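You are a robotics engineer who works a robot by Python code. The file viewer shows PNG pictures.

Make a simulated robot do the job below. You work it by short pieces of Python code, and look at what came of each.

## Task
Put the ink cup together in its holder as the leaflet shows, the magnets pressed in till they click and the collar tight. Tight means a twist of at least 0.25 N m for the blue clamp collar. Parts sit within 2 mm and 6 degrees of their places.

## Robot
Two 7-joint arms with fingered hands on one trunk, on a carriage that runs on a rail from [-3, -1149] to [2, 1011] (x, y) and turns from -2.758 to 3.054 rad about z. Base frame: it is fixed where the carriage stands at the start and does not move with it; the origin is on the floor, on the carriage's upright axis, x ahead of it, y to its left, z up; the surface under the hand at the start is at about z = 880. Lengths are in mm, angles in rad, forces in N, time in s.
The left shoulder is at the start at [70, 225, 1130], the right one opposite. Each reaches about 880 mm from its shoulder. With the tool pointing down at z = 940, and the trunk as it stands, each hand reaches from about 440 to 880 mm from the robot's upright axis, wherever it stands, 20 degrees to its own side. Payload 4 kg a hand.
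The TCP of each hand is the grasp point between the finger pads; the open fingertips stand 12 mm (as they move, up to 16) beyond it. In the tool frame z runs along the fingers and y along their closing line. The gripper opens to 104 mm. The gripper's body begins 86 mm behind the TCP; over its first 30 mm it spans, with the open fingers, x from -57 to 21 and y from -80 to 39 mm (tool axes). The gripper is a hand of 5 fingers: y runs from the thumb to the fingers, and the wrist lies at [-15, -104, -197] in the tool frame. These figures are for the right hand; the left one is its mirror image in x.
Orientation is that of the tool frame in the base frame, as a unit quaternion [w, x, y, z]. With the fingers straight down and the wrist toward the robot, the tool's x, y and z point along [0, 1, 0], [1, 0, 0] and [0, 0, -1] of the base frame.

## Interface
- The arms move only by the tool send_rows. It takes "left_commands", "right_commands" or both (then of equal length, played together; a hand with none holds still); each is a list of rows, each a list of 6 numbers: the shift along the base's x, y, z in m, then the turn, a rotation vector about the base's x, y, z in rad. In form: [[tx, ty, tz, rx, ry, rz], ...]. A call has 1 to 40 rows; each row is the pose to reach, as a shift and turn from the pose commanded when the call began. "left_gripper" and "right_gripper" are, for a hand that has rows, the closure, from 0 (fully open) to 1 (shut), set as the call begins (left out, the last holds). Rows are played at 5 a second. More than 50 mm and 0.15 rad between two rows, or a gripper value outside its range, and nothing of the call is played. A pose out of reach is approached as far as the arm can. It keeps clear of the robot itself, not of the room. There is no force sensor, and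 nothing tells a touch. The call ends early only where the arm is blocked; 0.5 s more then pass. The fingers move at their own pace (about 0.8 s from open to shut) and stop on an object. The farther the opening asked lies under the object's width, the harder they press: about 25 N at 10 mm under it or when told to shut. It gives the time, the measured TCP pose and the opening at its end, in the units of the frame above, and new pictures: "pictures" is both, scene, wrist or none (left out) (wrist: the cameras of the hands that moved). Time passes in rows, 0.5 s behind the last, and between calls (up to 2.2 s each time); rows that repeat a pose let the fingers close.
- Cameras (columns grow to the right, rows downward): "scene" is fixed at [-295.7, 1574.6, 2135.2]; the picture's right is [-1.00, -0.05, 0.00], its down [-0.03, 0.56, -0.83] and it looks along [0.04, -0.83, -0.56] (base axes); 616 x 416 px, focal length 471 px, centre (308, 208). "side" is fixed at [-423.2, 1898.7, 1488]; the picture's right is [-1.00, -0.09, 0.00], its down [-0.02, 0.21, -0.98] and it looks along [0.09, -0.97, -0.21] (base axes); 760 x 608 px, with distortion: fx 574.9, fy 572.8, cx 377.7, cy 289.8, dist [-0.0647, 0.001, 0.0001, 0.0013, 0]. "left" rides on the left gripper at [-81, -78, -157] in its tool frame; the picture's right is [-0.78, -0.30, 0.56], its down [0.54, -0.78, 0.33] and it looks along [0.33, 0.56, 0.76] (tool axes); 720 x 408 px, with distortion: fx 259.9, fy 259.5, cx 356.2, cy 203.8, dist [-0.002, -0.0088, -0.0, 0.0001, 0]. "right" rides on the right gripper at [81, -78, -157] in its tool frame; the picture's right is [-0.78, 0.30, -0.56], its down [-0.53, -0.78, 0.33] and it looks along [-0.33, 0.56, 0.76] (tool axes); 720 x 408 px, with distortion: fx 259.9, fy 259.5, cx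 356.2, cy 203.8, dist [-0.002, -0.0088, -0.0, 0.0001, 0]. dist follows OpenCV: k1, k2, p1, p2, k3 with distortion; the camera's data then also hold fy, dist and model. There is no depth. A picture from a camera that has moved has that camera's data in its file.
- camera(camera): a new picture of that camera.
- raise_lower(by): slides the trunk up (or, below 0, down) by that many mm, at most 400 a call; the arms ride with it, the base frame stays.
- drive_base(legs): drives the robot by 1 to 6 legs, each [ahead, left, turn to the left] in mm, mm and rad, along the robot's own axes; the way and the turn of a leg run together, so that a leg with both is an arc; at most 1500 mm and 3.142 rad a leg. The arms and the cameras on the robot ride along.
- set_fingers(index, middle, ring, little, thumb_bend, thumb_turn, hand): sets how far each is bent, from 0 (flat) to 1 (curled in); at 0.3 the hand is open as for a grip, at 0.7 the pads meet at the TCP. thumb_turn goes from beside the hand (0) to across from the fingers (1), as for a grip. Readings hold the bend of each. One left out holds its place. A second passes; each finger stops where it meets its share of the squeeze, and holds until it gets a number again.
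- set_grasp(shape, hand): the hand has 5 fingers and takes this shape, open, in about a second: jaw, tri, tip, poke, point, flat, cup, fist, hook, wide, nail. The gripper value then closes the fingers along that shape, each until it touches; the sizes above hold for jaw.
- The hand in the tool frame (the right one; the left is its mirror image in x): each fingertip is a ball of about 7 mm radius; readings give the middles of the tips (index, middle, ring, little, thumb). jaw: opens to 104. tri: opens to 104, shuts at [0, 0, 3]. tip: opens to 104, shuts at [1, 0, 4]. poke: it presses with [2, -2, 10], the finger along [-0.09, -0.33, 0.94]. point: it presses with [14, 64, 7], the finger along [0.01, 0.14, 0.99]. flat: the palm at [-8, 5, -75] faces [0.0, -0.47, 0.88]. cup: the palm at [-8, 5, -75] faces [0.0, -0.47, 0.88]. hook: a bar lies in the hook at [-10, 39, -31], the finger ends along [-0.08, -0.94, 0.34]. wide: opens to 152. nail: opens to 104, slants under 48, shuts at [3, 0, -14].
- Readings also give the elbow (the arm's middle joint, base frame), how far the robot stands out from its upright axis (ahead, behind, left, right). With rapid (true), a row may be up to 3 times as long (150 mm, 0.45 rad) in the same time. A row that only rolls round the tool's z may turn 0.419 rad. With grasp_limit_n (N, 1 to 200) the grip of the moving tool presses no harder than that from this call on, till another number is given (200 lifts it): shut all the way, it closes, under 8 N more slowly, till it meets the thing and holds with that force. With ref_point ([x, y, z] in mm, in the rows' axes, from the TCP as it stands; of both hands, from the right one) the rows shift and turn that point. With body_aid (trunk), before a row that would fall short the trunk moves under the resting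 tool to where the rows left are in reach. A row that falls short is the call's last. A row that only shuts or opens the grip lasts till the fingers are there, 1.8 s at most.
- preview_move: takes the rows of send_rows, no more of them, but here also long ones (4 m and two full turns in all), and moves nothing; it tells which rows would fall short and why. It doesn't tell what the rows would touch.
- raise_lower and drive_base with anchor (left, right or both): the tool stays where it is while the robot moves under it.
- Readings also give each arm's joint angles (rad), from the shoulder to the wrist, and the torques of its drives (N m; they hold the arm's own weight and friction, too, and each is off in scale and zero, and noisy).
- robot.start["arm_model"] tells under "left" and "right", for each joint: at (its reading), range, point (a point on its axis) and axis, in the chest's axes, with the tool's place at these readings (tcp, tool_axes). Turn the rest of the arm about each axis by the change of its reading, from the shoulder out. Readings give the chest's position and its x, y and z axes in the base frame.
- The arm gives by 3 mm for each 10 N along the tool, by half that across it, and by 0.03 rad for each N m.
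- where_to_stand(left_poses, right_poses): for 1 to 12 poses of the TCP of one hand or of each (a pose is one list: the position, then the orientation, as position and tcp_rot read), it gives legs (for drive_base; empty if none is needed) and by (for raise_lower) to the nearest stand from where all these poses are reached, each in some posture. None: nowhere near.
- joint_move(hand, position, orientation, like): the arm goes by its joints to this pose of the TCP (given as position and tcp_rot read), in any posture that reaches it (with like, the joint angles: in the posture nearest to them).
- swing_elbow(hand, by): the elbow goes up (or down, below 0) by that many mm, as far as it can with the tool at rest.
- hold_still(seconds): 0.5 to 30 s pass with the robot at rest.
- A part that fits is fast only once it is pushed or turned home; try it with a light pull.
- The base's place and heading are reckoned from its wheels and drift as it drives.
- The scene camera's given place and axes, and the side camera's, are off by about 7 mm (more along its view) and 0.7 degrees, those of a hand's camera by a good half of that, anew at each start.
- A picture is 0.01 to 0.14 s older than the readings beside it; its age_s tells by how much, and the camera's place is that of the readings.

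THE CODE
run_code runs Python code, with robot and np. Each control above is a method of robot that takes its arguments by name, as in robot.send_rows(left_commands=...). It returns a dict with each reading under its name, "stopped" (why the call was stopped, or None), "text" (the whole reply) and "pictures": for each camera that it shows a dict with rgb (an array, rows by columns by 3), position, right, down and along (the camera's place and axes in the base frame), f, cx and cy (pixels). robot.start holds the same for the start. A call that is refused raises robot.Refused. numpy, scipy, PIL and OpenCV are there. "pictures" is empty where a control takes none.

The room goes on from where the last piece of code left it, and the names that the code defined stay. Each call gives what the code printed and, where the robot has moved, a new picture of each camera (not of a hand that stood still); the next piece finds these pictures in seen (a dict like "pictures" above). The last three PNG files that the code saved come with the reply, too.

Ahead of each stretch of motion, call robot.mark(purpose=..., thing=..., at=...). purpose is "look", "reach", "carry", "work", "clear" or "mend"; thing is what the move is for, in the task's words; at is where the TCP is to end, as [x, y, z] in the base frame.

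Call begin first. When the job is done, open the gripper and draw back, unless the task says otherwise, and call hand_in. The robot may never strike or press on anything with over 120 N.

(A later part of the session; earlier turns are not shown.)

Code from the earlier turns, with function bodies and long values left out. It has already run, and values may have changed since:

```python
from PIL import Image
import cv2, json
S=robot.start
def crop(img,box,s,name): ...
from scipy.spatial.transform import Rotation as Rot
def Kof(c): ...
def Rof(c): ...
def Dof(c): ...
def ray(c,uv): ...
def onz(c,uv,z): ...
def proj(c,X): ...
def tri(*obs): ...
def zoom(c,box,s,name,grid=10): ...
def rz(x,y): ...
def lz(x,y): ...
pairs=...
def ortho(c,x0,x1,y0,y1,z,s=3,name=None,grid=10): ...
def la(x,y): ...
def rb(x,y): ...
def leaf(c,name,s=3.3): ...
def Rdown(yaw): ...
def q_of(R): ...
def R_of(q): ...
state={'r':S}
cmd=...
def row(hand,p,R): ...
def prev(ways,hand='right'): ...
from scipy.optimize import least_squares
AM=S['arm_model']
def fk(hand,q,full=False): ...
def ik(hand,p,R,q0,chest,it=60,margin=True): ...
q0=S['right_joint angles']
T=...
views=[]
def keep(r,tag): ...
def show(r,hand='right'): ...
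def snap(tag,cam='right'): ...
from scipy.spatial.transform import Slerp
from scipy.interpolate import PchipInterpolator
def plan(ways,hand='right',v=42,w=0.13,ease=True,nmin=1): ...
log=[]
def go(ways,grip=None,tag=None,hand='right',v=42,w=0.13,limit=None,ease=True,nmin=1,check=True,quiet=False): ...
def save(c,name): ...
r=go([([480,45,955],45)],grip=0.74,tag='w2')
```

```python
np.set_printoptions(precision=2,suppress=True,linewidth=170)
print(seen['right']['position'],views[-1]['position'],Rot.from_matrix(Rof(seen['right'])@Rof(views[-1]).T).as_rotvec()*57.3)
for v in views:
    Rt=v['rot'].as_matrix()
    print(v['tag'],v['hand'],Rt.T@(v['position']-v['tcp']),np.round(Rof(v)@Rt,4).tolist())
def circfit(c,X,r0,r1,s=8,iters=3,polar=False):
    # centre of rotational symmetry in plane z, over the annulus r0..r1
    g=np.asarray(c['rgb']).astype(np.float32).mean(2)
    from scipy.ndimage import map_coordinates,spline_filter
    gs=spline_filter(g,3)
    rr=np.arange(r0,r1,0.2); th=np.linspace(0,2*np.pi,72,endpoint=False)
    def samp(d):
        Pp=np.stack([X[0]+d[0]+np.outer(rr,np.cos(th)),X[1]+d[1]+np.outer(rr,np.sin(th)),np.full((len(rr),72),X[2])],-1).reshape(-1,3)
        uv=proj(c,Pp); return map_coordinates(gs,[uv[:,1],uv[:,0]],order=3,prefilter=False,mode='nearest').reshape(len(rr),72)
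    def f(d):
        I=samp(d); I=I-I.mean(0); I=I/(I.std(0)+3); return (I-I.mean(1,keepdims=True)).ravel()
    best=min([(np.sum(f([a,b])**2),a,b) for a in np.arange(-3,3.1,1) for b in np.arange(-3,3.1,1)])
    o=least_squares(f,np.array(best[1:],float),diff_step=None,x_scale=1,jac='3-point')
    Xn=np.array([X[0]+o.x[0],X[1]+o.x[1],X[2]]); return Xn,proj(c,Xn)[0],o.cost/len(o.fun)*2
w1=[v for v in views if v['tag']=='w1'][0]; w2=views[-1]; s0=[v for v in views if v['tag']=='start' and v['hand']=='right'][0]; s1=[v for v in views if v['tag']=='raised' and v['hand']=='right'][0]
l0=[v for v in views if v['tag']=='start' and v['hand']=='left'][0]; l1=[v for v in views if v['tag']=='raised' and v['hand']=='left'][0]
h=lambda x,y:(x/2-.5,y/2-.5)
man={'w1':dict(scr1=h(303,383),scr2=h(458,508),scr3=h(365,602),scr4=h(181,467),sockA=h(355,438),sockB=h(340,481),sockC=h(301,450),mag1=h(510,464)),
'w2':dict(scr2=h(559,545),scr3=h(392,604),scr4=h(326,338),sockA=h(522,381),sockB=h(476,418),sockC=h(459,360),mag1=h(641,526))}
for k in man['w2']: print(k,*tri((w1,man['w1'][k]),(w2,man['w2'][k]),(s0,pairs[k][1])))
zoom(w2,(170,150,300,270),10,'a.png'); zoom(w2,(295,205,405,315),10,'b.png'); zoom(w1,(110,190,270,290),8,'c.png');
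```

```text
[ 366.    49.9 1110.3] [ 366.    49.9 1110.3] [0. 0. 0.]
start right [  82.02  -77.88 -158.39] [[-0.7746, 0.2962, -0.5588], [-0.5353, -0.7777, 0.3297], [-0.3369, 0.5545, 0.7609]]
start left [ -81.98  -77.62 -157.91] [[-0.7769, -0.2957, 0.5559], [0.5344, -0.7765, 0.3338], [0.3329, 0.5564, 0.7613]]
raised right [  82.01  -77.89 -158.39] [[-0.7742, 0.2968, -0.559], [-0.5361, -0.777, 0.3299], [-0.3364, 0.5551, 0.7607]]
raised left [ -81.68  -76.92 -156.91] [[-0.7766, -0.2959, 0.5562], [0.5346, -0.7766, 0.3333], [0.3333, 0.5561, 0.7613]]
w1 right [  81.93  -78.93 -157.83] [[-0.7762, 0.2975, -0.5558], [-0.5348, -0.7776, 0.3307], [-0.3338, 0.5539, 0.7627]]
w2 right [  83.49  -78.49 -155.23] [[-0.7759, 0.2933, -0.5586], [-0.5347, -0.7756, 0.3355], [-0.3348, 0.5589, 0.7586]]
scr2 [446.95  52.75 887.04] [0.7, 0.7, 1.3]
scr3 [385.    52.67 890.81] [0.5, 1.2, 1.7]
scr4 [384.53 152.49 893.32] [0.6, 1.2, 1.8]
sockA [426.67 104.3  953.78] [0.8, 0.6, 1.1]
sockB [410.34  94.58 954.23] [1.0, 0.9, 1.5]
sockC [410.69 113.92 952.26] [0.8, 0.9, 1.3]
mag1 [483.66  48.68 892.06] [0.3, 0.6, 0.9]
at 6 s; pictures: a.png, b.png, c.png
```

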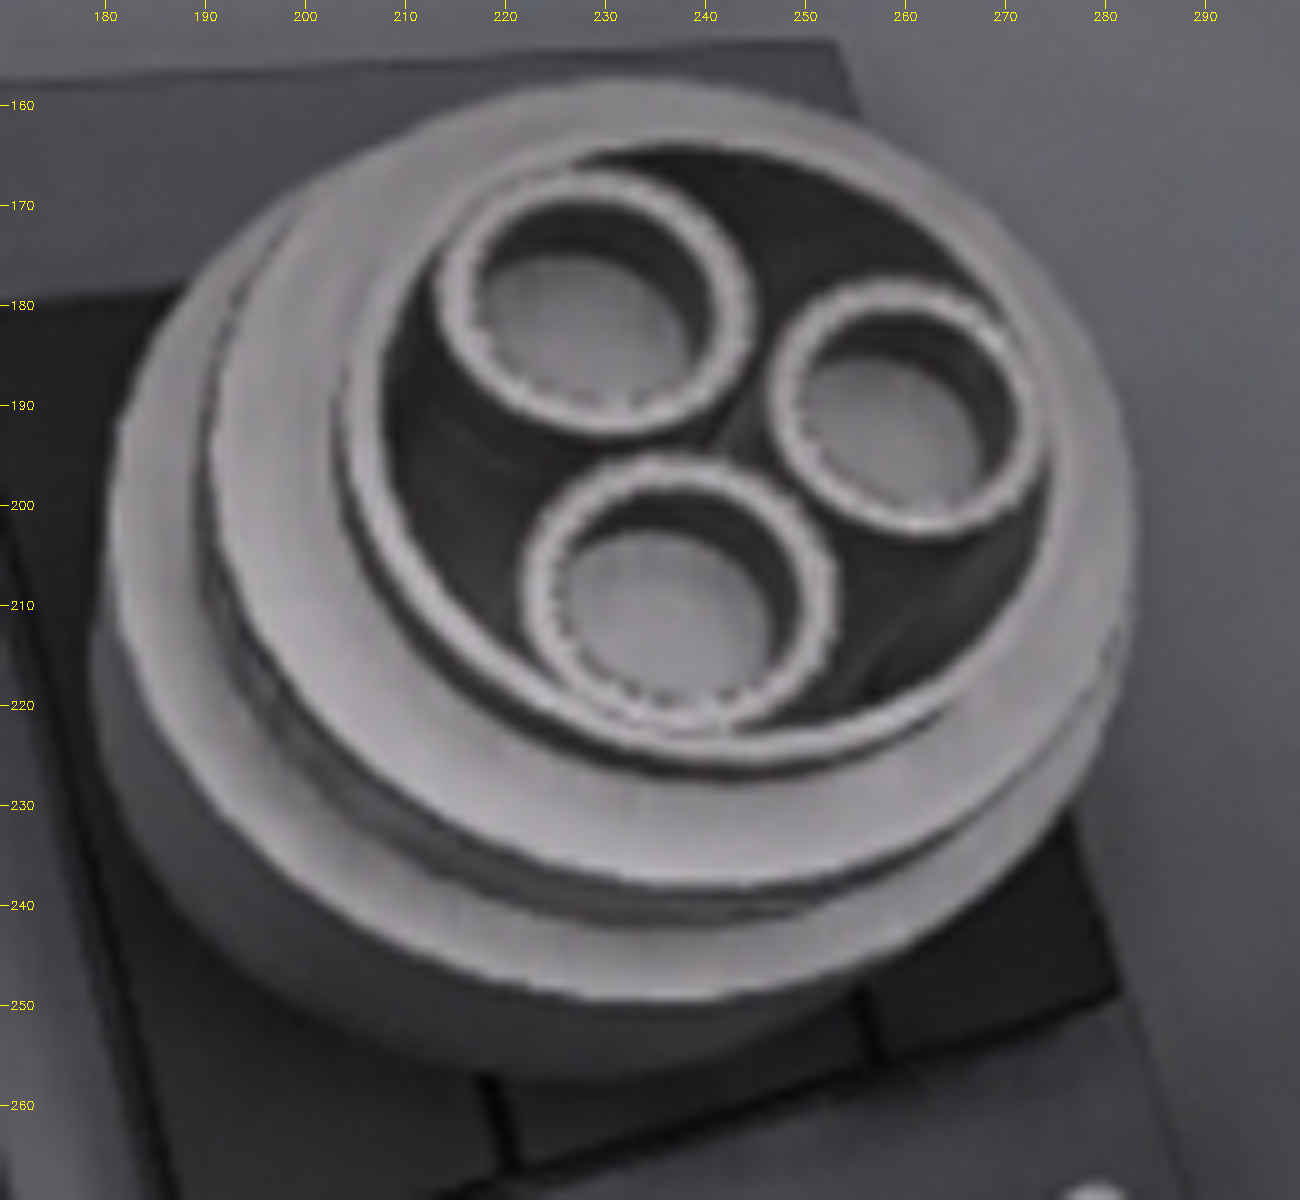

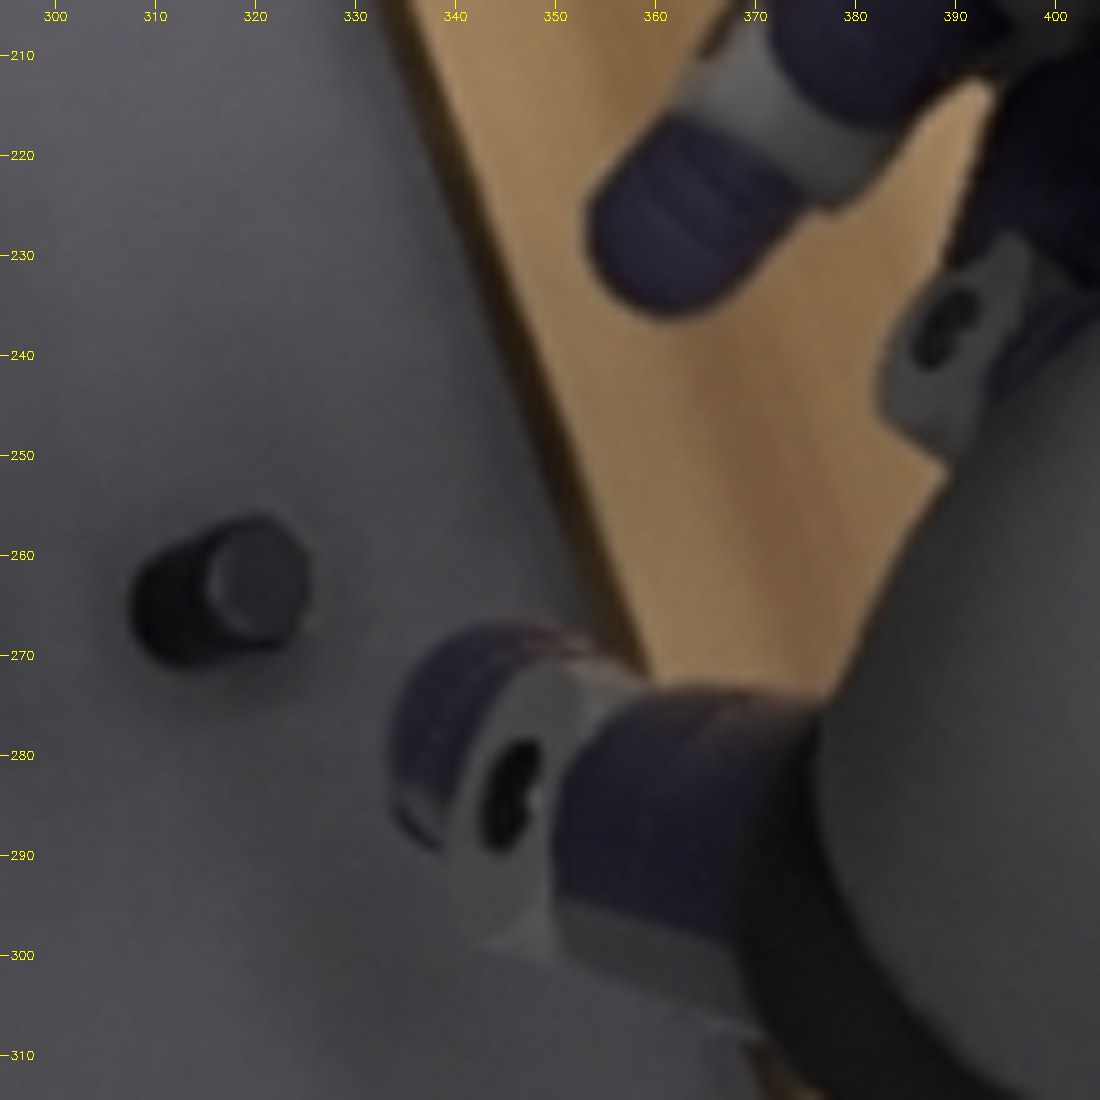

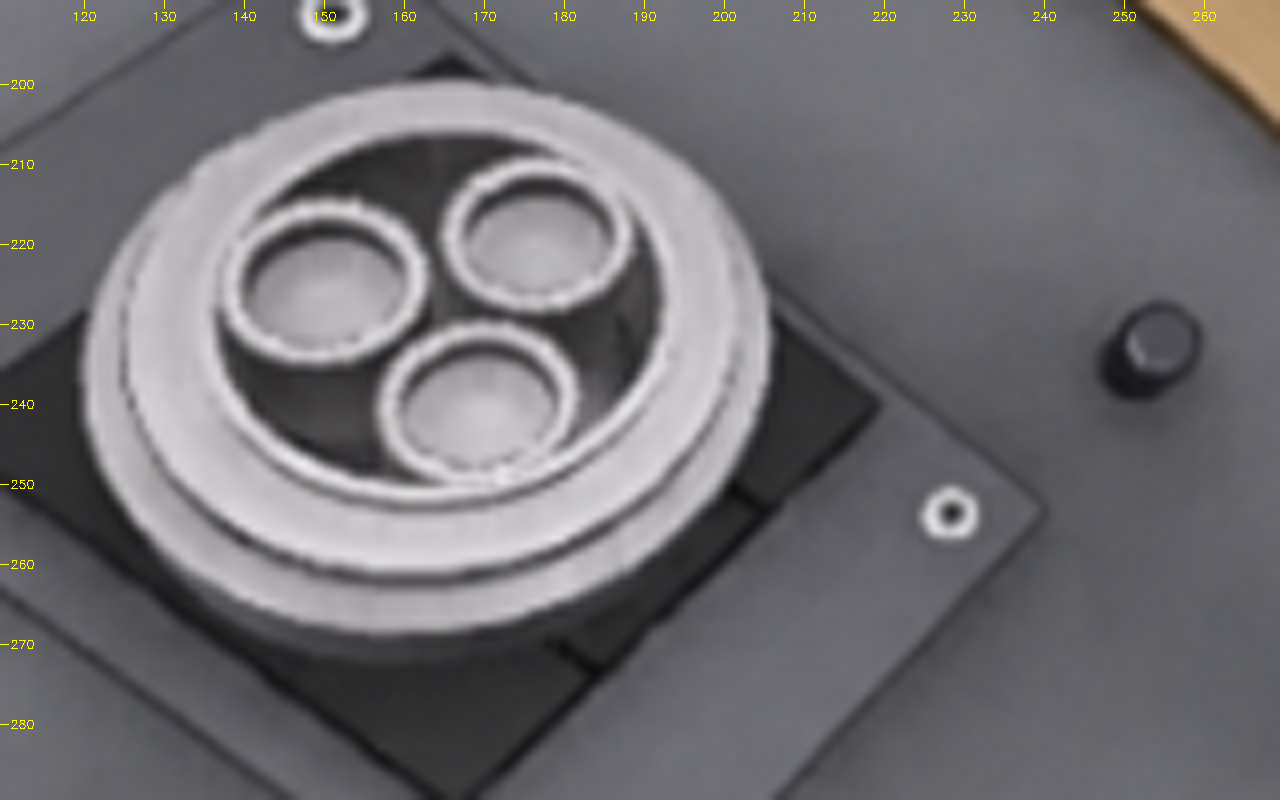

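```python
from scipy.ndimage import map_coordinates,spline_filter,gaussian_filter
NOM={'right':(np.array([82.,-78.1,-157.6]),Rot.from_matrix(np.mean([Rof(v)@v['rot'].as_matrix() for v in views if v['hand']=='right'],0).T)),
     'left':(np.array([-81.8,-77.5,-157.5]),Rot.from_matrix(np.mean([Rof(v)@v['rot'].as_matrix() for v in views if v['hand']=='left'],0).T))}
def mk(v,p,Rc):
    c={k:v[k] for k in('rgb','f','fy','cx','cy','dist')}; M=Rc.as_matrix()
    c.update(position=p,right=M[:,0],down=M[:,1],along=M[:,2]); return c
mount={'right':np.zeros(6),'left':np.zeros(6)}
def cam_of(v,m=None,d=None):
    m=mount[v['hand']] if m is None else m; d=v.get('d',np.zeros(6)) if d is None else d
    Rt=Rot.from_rotvec(np.radians(d[3:]))*v['rot']; pt=v['tcp']+d[:3]; p0,R0=NOM[v['hand']]
    return mk(v,pt+Rt.apply(p0+m[:3]),Rt*Rot.from_rotvec(np.radians(m[3:]))*R0)
def toolcam(v,m=None):
    m=mount[v['hand']] if m is None else m; p0,R0=NOM[v['hand']]
    return mk(v,p0+m[:3],Rot.from_rotvec(np.radians(m[3:]))*R0)
def gray(c,ch=None):
    a=np.asarray(c['rgb']).astype(np.float32); return a.mean(2) if ch is None else a@np.array(ch,np.float32)
def edgepts(c,pts,nrm,pol,rng=2.0,thr=6,ch=None):
    g=gray(c,ch); t=np.arange(-rng-.5,rng+.51,0.1); out=[]
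    Q=pts[:,None,:]+t[None,:,None]*nrm[:,None,:]
    I=map_coordinates(g,[Q[...,1],Q[...,0]],order=3,mode='nearest')
    G=(I[:,10:]-I[:,:-10]); tt=t[5:-5]
    G=np.abs(G) if pol==0 else G*pol
    for i in range(len(pts)):
        k=G[i].argmax()
        if 0<k<len(tt)-1 and G[i,k]>thr and 2<pts[i,0]<717 and 2<pts[i,1]<405:
            w=np.clip(G[i]-0.7*G[i,k],0,None)*(np.abs(tt-tt[k])<1); out.append(pts[i]+nrm[i]*(w@tt/w.sum()))
    return np.array(out).reshape(-1,2)
def circ3(X,r,th,Rm=None):
    L_=np.c_[r*np.cos(th),r*np.sin(th),0*th]
    return np.array(X)+(L_ if Rm is None else L_@Rm.T)
def circedge(c,X,r,pol,a0=0,a1=360,n=60,rng=2,thr=6,ch=None,Rm=None):
    th=np.radians(np.linspace(a0,a1,n,endpoint=False)); p=proj(c,circ3(X,r,th,Rm)); tg=proj(c,circ3(X,r,th+1e-3,Rm))-p
    nr=np.c_[tg[:,1],-tg[:,0]]; nr/=np.linalg.norm(nr,axis=1)[:,None]
    nr*=np.sign(np.sum(nr*(p-proj(c,X)),1))[:,None]
    return edgepts(c,p,nr,pol,rng,thr,ch)
def rays(c,uv):
    p=cv2.undistortPoints(np.array(uv,float).reshape(-1,1,2),Kof(c),Dof(c))[:,0]
    d=np.c_[p,np.ones(len(p))]@Rof(c); return np.array(c['position']),d/np.linalg.norm(d,axis=1)[:,None]
def onzs(c,uv,z):
    o,d=rays(c,uv); return o+d*((z-o[2])/d[:,2])[:,None]
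def fitc(Q):
    x0=np.r_[Q[:,:2].mean(0),np.linalg.norm(Q[:,:2]-Q[:,:2].mean(0),axis=1).mean()]
    o=least_squares(lambda x:np.linalg.norm(Q[:,:2]-x[:2],axis=1)-x[2],x0,loss='soft_l1',f_scale=0.2); return o.x,np.median(np.abs(o.fun))
def circle_in(c,uv,z,r,pol,**kw):
    X=onz(c,uv,z)
    for i in range(3):
        e=circedge(c,X,r,pol,**kw); x,res=fitc(onzs(c,e,z)); X=np.array([x[0],x[1],z]); r=x[2]
    return X,r,res,len(e)
obs={}
V={'s0':s0,'s1':s1,'w1':w1,'w2':w2,'l0':l0,'l1':l1}
man['s0']={k:v[1] for k,v in pairs.items()}; man['s1']=man['s0']; man['l0']={k:v[0] for k,v in pairs.items()}
man['l1']={k:proj(l1,onz(l0,v[0],955 if 'sock' in k else 890))[0] for k,v in pairs.items()}
for n,v in V.items():
    for k,uv in man[n].items():
        if k.startswith('scr'): X,r_,res,ne=circle_in(v,uv,891,3.7,-1,rng=1.5)
        elif k.startswith('sock'): X,r_,res,ne=circle_in(v,uv,954,9.1,-1,rng=1.0,thr=15)
        else: continue
        obs[n,k]=proj(v,X)[0]; print(n,k,X,round(r_,2),round(res,2),ne,obs[n,k]-np.array(uv))
for n in ('s1','w1','w2'):
    print(n,proj(toolcam(V[n]),V[n]['tips'][[0,4]]))
a=zoom(s1,(340,160,400,220),10,None); b=zoom(w1,(340,185,400,245),10,None); c_=zoom(w2,(335,195,395,255),10,None)
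a2=zoom(s1,(295,305,355,365),10,None); b2=zoom(w1,(310,270,370,330),10,None); c2=zoom(w2,(320,250,380,310),10,None)
Image.fromarray(np.clip(np.vstack([np.hstack([a,b,c_]),np.hstack([a2,b2,c2])])*1.6,0,255).astype(np.uint8)).save('a.png')
```

```text
s0 scr1 [446.96 153.17 891.  ] 3.76 0.18 60 [-0.14 -0.02]
s0 scr2 [447.05  52.34 891.  ] 3.74 0.18 60 [-0.11  0.15]
s0 scr3 [386.36  52.15 891.  ] 3.69 0.19 60 [0.17 0.38]
s0 scr4 [386.34 152.8  891.  ] 3.71 0.16 60 [0.13 0.12]
s0 sockA [427.54 104.35 954.  ] 8.51 0.12 50 [0.22 0.21]
s0 sockB [411.64  94.98 954.  ] 8.51 0.1 54 [-0.17  0.2 ]
s0 sockC [411.62 113.4  954.  ] 8.51 0.16 54 [-0.31  0.  ]
s1 scr1 [447.   153.18 891.  ] 3.76 0.17 60 [-0.21 -0.05]
s1 scr2 [447.15  52.45 891.  ] 3.78 0.15 60 [-0.2   0.03]
s1 scr3 [386.35  52.12 891.  ] 3.66 0.19 60 [0.14 0.38]
s1 scr4 [386.37 152.85 891.  ] 3.73 0.17 60 [0.03 0.08]
s1 sockA [427.58 104.36 954.  ] 8.48 0.12 50 [0.17 0.16]
s1 sockB [411.59  94.88 954.  ] 8.57 0.12 54 [-0.16  0.24]
s1 sockC [411.67 113.38 954.  ] 8.48 0.21 56 [-0.3  -0.05]
w1 scr1 [445.14 153.46 891.  ] 3.64 0.13 60 [0.17 0.32]
w1 scr2 [445.27  52.07 891.  ] 3.57 0.1 60 [-0.12  0.23]
w1 scr3 [384.21  51.87 891.  ] 3.65 0.1 60 [0.26 0.64]
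w1 scr4 [384.08 153.15 891.  ] 3.54 0.09 60 [0.19 0.15]
w1 sockA [425.85 103.44 954.  ] 8.45 0.06 55 [-0.18  0.33]
w1 sockB [409.44  93.44 954.  ] 9.02 0.2 44 [0.24 0.56]
w1 sockC [409.81 112.63 954.  ] 8.46 0.15 57 [0.29 0.2 ]
w2 scr2 [444.6   52.51 891.  ] 3.57 0.05 60 [-0.07  0.41]
w2 scr3 [383.72  52.41 891.  ] 3.51 0.07 60 [0.11 0.73]
w2 scr4 [383.69 153.91 891.  ] 3.57 0.06 60 [0.18 0.11]
w2 sockA [426.01 104.41 954.  ] 8.6 0.1 56 [0.   0.14]
w2 sockB [409.84  95.04 954.  ] 8.57 0.09 59 [ 0.46 -0.05]
w2 sockC [409.8  113.91 954.  ] 8.74 0.06 49 [ 0.48 -0.14]
l0 scr1 [447.99 148.83 891.  ] 3.63 0.1 60 [0.06 0.09]
l0 scr2 [446.84  48.92 891.  ] 3.68 0.09 60 [0.17 0.16]
l0 scr3 [386.89  49.41 891.  ] 3.57 0.11 60 [0.14 0.19]
l0 scr4 [387.66 149.23 891.  ] 3.61 0.1 60 [0.1  0.27]
l0 sockA [427.82  98.56 954.  ] 8.34 0.08 48 [ 0.04 -0.07]
l0 sockB [412.    89.64 954.  ] 8.31 0.13 52 [0.01 0.23]
l0 sockC [412.12 107.7  954.  ] 8.32 0.09 50 [ 0.06 -0.18]
l1 scr1 [447.94 149.29 891.  ] 3.87 0.1 60 [-0.18  0.21]
l1 scr2 [447.16  49.68 891.  ] 3.68 0.22 60 [-0.51  0.17]
l1 scr3 [387.31  50.17 891.  ] 3.71 0.12 60 [-0.68  0.07]
l1 scr4 [387.97 149.62 891.  ] 3.77 0.08 60 [-0.28  0.08]
l1 sockA [427.91  99.21 954.  ] 8.28 0.14 52 [-0.46  0.06]
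l1 sockB [412.18  90.36 954.  ] 8.24 0.14 52 [-0.6   0.25]
l1 sockC [412.33 108.3  954.  ] 8.3 0.13 49 [-0.47 -0.12]
s1 [[373.16 194.02]
 [324.71 336.43]]
w1 [[364.39 216.94]
 [336.48 298.77]]
w2 [[359.06 231.81]
 [343.12 279.12]]
at 6 s; pictures: a.png
```

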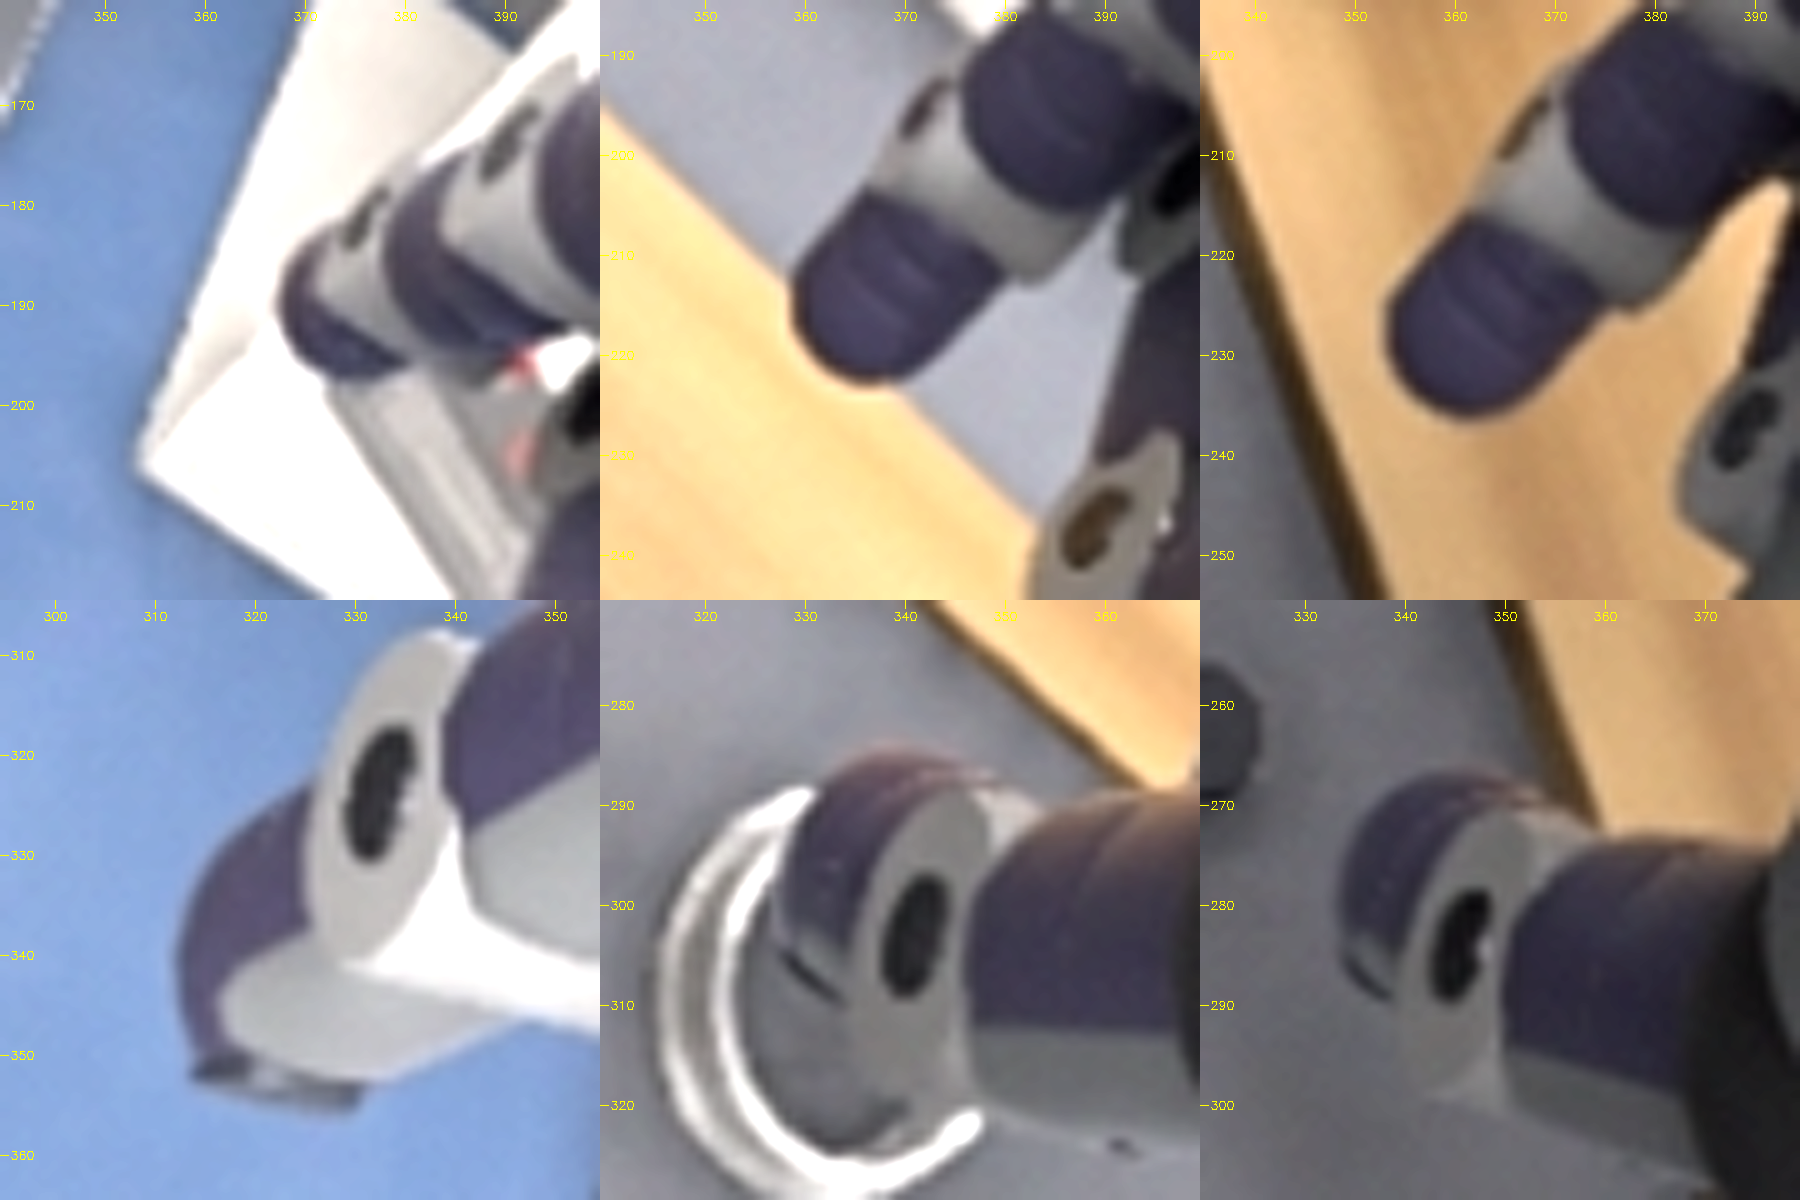

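```python
# leaflet correspondences by rectified template matching
LP=dict(o=np.array([686.,254,890]),ex=np.array([-0.015,-1,0.]),ey=np.array([0.57,0,0.82]))
def rect(c,o,ex,ey,u0,u1,v0,v1,s):
    u,v=np.meshgrid(np.arange(u0,u1,1/s),np.arange(v0,v1,1/s)); X=o+u.ravel()[:,None]*ex+v.ravel()[:,None]*ey
    Y=(X-c['position'])@Rof(c).T
    uv=proj(c,X).reshape(*u.shape,2).astype(np.float32)
    ok=(uv[...,0]>2)&(uv[...,0]<717)&(uv[...,1]>2)&(uv[...,1]<405)&(np.hypot(Y[:,0],Y[:,1])<1.8*Y[:,2]).reshape(u.shape)
    return cv2.remap(gray(c),uv[...,0],uv[...,1],cv2.INTER_CUBIC),ok
def leafobs(n,ref='w1'):
    v=cam_of(V[n]); s=1.0
    A,okA=rect(cam_of(V[ref]),LP['o'],LP['ex'],LP['ey'],-20,440,-20,320,s); B,okB=rect(v,LP['o'],LP['ex'],LP['ey'],-20,440,-20,320,s)
    A=gaussian_filter(A,1.0);B=gaussian_filter(B,1.0)
    pts=cv2.goodFeaturesToTrack(A,60,0.05,22,mask=cv2.erode(okA.astype(np.uint8),np.ones((35,35))),blockSize=9)[:,0].astype(int)
    cnt=0
    for i,(x,y) in enumerate(pts):
        hw,sr=13,14
        if min(x,y)<hw+sr+20 or x>440-hw-sr or y>320-hw-sr: continue
        res=cv2.matchTemplate(B[y-hw-sr:y+hw+sr+1,x-hw-sr:x+hw+sr+1],A[y-hw:y+hw+1,x-hw:x+hw+1],cv2.TM_CCOEFF_NORMED)
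        j,k=np.unravel_index(res.argmax(),res.shape)
        if res.max()<0.93 or min(j,k)==0 or max(j,k)==2*sr: continue
        if not okB[y+j-sr-hw:y+j-sr+hw+1,x+k-sr-hw:x+k-sr+hw+1].all(): continue
        yy,xx=np.mgrid[-1:2,-1:2]; M=np.c_[xx.ravel()**2,yy.ravel()**2,(xx*yy).ravel(),xx.ravel(),yy.ravel(),np.ones(9)]
        co=np.linalg.lstsq(M,res[j-1:j+2,k-1:k+2].ravel(),rcond=None)[0]; dd=np.linalg.solve([[2*co[0],co[2]],[co[2],2*co[1]]],-co[3:5])
        if np.abs(dd).max()>1: continue
        X=LP['o']+((x+k-sr+dd[0])/s-20)*LP['ex']+((y+j-sr+dd[1])/s-20)*LP['ey']
        obs[n,f'L{x}_{y}']=proj(v,X)[0]; cnt+=1
    return cnt
for n in V: print(n,leafobs(n))
obs.pop(('w1','sockB')); 
for n in('w1','w2','s0','l0'): obs[n,'mag1']=np.array(man[n]['mag1'])
obs['w2','mag1']=np.array([320.3,262.6]); obs['w1','mag1']=np.array([254.7,232.0])
PT={}
def BA(names=None,verbose=True,sm=(2.5,0.3)):
    names=names or list(V)
    from collections import Counter
    cnt=Counter(k for (n,k) in obs if n in names and n!='s1'); keys=[k for k in cnt if cnt[k]>=2]
    X0=np.array([tri(*[(cam_of(V[n]),obs[n,k]) for n in names if (n,k) in obs])[0] for k in keys])
    idx={n:[i for i,k in enumerate(keys) if (n,k) in obs] for n in names}; O={n:np.array([obs[n,keys[i]] for i in idx[n]]).reshape(-1,2) for n in names}
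    sig={n:np.array([0.35 if keys[i][0] in 'Lm' else 0.15 for i in idx[n]])[:,None] for n in names}
    nv=len(names)
    def f(x):
        m={'right':x[:6],'left':x[6:12]}; D=x[12:12+6*nv].reshape(nv,6); X=x[12+6*nv:].reshape(-1,3); r=[x[:12]/np.tile([sm[0]]*3+[sm[1]]*3,2)]
        for i,n in enumerate(names):
            v=V[n]; c=cam_of(v,m[v['hand']],D[i])
            if len(idx[n]): r.append(((proj(c,X[idx[n]])-O[n])/sig[n]).ravel())
            r.append(D[i]/[.4,.4,.4,.1,.1,.1])
            c0=cam_of(v,np.zeros(6),D[i]); r.append((c0['position']-v['position'])/1.0); r.append(np.degrees(Rot.from_matrix(Rof(c0).T@Rof(v)).as_rotvec())/0.2)
        for pre in('scr','sock'):
            z=np.array([X[i,2] for i,k in enumerate(keys) if k.startswith(pre)]); r.append((z-z.mean())/0.1)
        return np.concatenate(r)
    x0=np.r_[mount['right'],mount['left'],np.concatenate([V[n].get('d',np.zeros(6)) for n in names]),X0.ravel()]
    o=least_squares(f,x0,loss='soft_l1',f_scale=1.5,max_nfev=40)
    x=o.x; mount['right']=x[:6]; mount['left']=x[6:12]
    cov=np.linalg.pinv(o.jac.T@o.jac); sd=np.sqrt(np.diag(cov))
    for i,n in enumerate(names): V[n]['d']=x[12+6*i:18+6*i]
    for i,k in enumerate(keys): PT[k]=x[12+6*nv+3*i:15+6*nv+3*i]
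    if verbose:
        print('rms',np.sqrt(np.mean(o.fun**2)),'mountR',x[:6],'sd',sd[:6],'\nmountL',x[6:12])
        for n in names: print(n,V[n]['d'],len(idx[n]),'px',np.round(np.median(np.abs(proj(cam_of(V[n]),[PT[keys[i]] for i in idx[n]])-O[n])),2) if len(idx[n]) else '')
        for i,k in enumerate(keys):
            if k[0]!='L': print(k,PT[k],sd[12+6*nv+3*i:15+6*nv+3*i])
BA()
```

```text
s0 28
s1 28
w1 35
w2 18
l0 24
l1 24
rms 0.330683061575132 mountR [-2.23  0.48  2.17  0.15  0.05  0.21] sd [0.96 0.94 2.22 0.12 0.11 0.21] 
mountL [ 1.53 -2.7  -2.13 -0.1  -0.21 -0.33]
s0 [-0.05  0.05  0.12 -0.    0.05 -0.02] 36 px 0.03
s1 [ 0.01  0.14  0.13 -0.01  0.03  0.02] 35 px 0.04
w1 [ 0.04 -0.29 -0.05  0.03  0.05 -0.03] 39 px 0.03
w2 [-0.14  0.13 -0.23  0.06 -0.16  0.01] 25 px 0.05
l0 [-0.15 -0.09  0.05 -0.03 -0.02  0.02] 32 px 0.04
l1 [ 0.16  0.11 -0.03  0.01  0.01  0.01] 31 px 0.04
scr1 [445.72 148.81 894.8 ] [1.1  1.12 2.41]
scr2 [445.35  49.31 894.8 ] [1.05 1.04 2.41]
scr3 [385.58  49.4  894.78] [0.97 0.94 2.41]
scr4 [385.86 148.75 894.8 ] [1.02 1.04 2.41]
sockA [425.79  99.07 960.55] [1.   1.   2.36]
sockB [410.3   90.11 960.55] [0.97 0.97 2.37]
sockC [410.31 108.04 960.58] [0.99 0.98 2.37]
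mag1 [480.86  45.01 900.36] [1.16 1.12 2.57]
at 6 s; pictures: none, as the robot has not moved
```

```python
C2=cam_of(w2); C1=cam_of(w1)
CC=(PT['sockA']+PT['sockB']+PT['sockC'])/3; print(CC)
def fit_rz(cams,X,r,z,pol,arcs,rng=1.5,thr=8,ch=None):
    for it in range(3):
        E=[np.vstack([circedge(c,[X[0],X[1],z],r,pol,a0,a1,n=int((a1-a0)/4),rng=rng,thr=thr,ch=ch) for a0,a1 in arcs]) for c in cams]
        o=least_squares(lambda x:np.concatenate([np.linalg.norm(onzs(c,e,x[1])[:,:2]-X[:2],axis=1)-x[0] for c,e in zip(cams,E)]),[r,z],loss='soft_l1',f_scale=0.15); r,z=o.x
    return round(r,2),round(z,2),round(float(np.median(np.abs(o.fun))),2),len(o.fun)
cs=[C2,C1,cam_of(s1)]
print('spigot inner',fit_rz(cs,CC,18.4,960.5,1,[(35,85),(155,205),(275,325)]))
print('spigot outer',fit_rz(cs,CC,20.2,960.5,-1,[(170,290)]))
print('thread top',fit_rz(cs,CC,25.5,956,-1,[(150,320)]))
print('body top',fit_rz(cs,CC,29,946,-1,[(130,340)]))
for k in 'ABC':
    X=PT['sock'+k]; print(k,'inner',fit_rz(cs,X,6.5,960.5,1,[(0,360)]),'floor',fit_rz(cs,X,6.5,953.5,-1,[(0,100)]))
def draw(c,box,s,name,circs=(),pts=(),gain=1.0):
    im=np.clip(zoom(c,box,s,None)*gain,0,255).astype(np.uint8)
    for cc in circs:
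        X,r=cc[:2]; col=cc[2] if len(cc)>2 else (0,255,0); Rm=cc[3] if len(cc)>3 else None
        uv=(proj(c,circ3(X,r,np.linspace(0,2*np.pi,60),Rm))-box[:2]+.5)*s
        for u in uv: cv2.circle(im,(int(u[0]),int(u[1])),1,col,-1)
    for X in pts:
        u=(proj(c,X)[0]-box[:2]+.5)*s; cv2.drawMarker(im,(int(u[0]),int(u[1])),(255,0,255),cv2.MARKER_CROSS,10,1)
    if name: Image.fromarray(im).save(name)
    return im
def around(c,X,hw,hh=None):
    hh=hh or hw; u=proj(c,X)[0].astype(int); x0=int(np.clip(u[0]-hw,0,720-2*hw)); y0=int(np.clip(u[1]-hh,0,408-2*hh)); return (x0,y0,x0+2*hw,y0+2*hh)
m=PT['mag1']
ims=[draw(c,around(c,m,18),16,None,[(m,6),(m-[0,0,18],6,(255,0,0))],gain=1.8) for c in (C2,C1,cam_of(l0))]
Image.fromarray(np.hstack(ims)).save('a.png')
for c in (C2,C1):
  e=circedge(c,m-[0,0,18],6,1,110,260); print(least_squares(lambda x:np.linalg.norm(onzs(c,e,x[1])[:,:2]-m[:2],axis=1)-x[0],[6,882]).x)
```

```text
[415.46  99.07 960.56]
spigot inner (np.float64(18.19), np.float64(960.89), 0.06, 108)
spigot outer (np.float64(19.55), np.float64(959.63), 0.06, 90)
thread top (np.float64(25.43), np.float64(953.9), 0.07, 126)
body top (np.float64(29.87), np.float64(942.79), 0.09, 156)
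A inner (np.float64(6.49), np.float64(960.12), 0.14, 270) floor (np.float64(6.29), np.float64(953.08), 0.07, 75)
B inner (np.float64(6.6), np.float64(959.38), 0.1, 269) floor (np.float64(6.25), np.float64(952.74), 0.08, 75)
C inner (np.float64(6.5), np.float64(960.11), 0.12, 270) floor (np.float64(6.34), np.float64(952.91), 0.09, 75)
[  5.73 885.42]
[  5.64 885.67]
at 6 s; pictures: a.png
```

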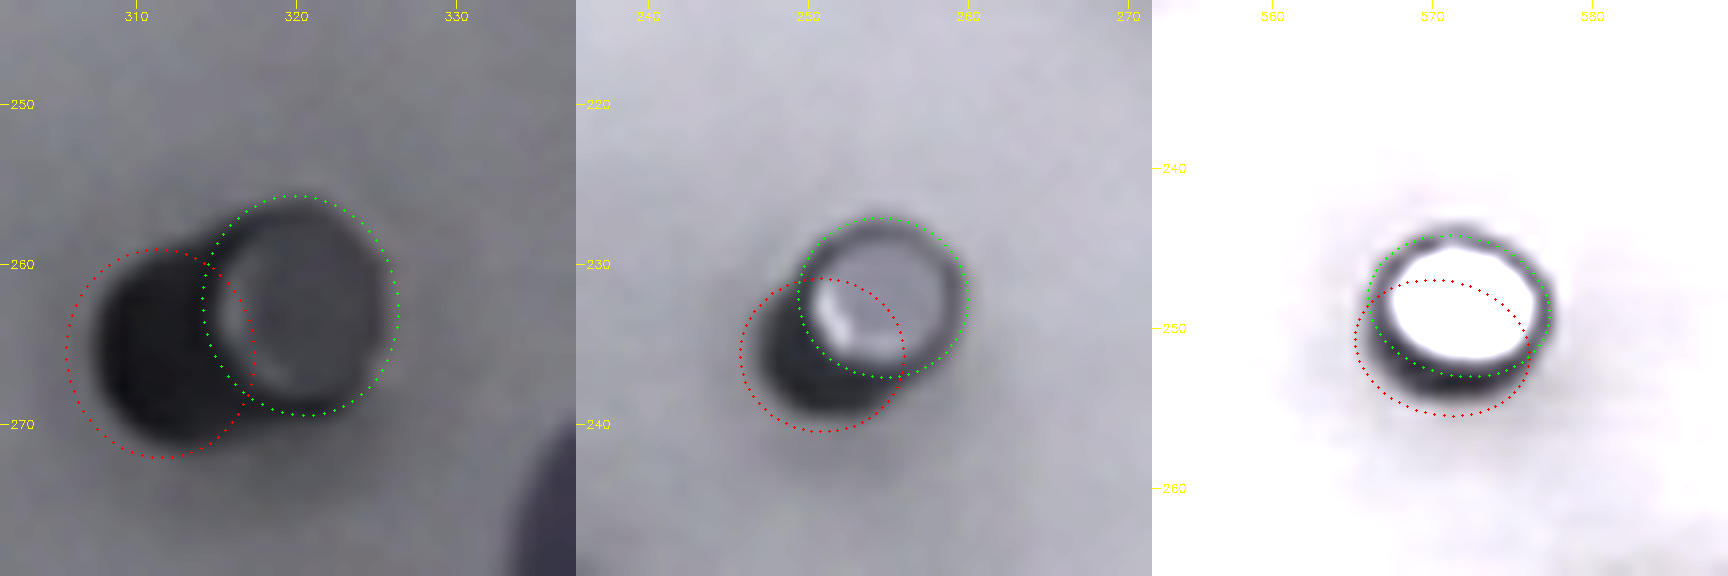

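```python
print(proj(toolcam(w2),w2['tips'][[0,4]]))
robot.mark(purpose='reach',thing='first magnet',at=[481,45,898])
r=go([([480.8,45.0,910],45),([480.8,45.0,892],45)],tag='w3',v=16)
w3=views[-1]; c=cam_of(w3); draw(c,around(c,m,55),10,'a.png',[(m,6),(m-[0,0,16],6,(255,0,0))],pts=w3['tcp']+w3['rot'].apply(w3['tips'][[0,4]]),gain=1.8);
print(w3['rot'].inv().apply(w3['position']-w3['tcp']))
```

```text
[[358.52 229.19]
 [342.38 276.97]]
t 7.8 stopped None | pos [481.1  44.2 893.6] err [ 0.3 -0.8  1.6] rot err deg [ 0.08 -0.41 -0.18] w 25.0
  tips [[-0.3, 19.2, 4.3], [-9.0, -4.1, -46.8], [-25.1, -6.4, -54.9], [-37.0, -8.1, -61.9], [-0.3, -20.7, 3.6]] bend [0.59, 0.93, 0.95, 0.96, 0.6, 1.0]
  q [1.26, 0.443, -1.682, 1.883, -2.414, 0.965, -2.255] tau [16.24, -1.6, 7.15, 1.61, -0.33, -0.81, 0.0] chest [1.1, 0.8, 1239.8]
[  81.93  -76.88 -157.69]
at 8 s; pictures: scene, right, side, a.png
```

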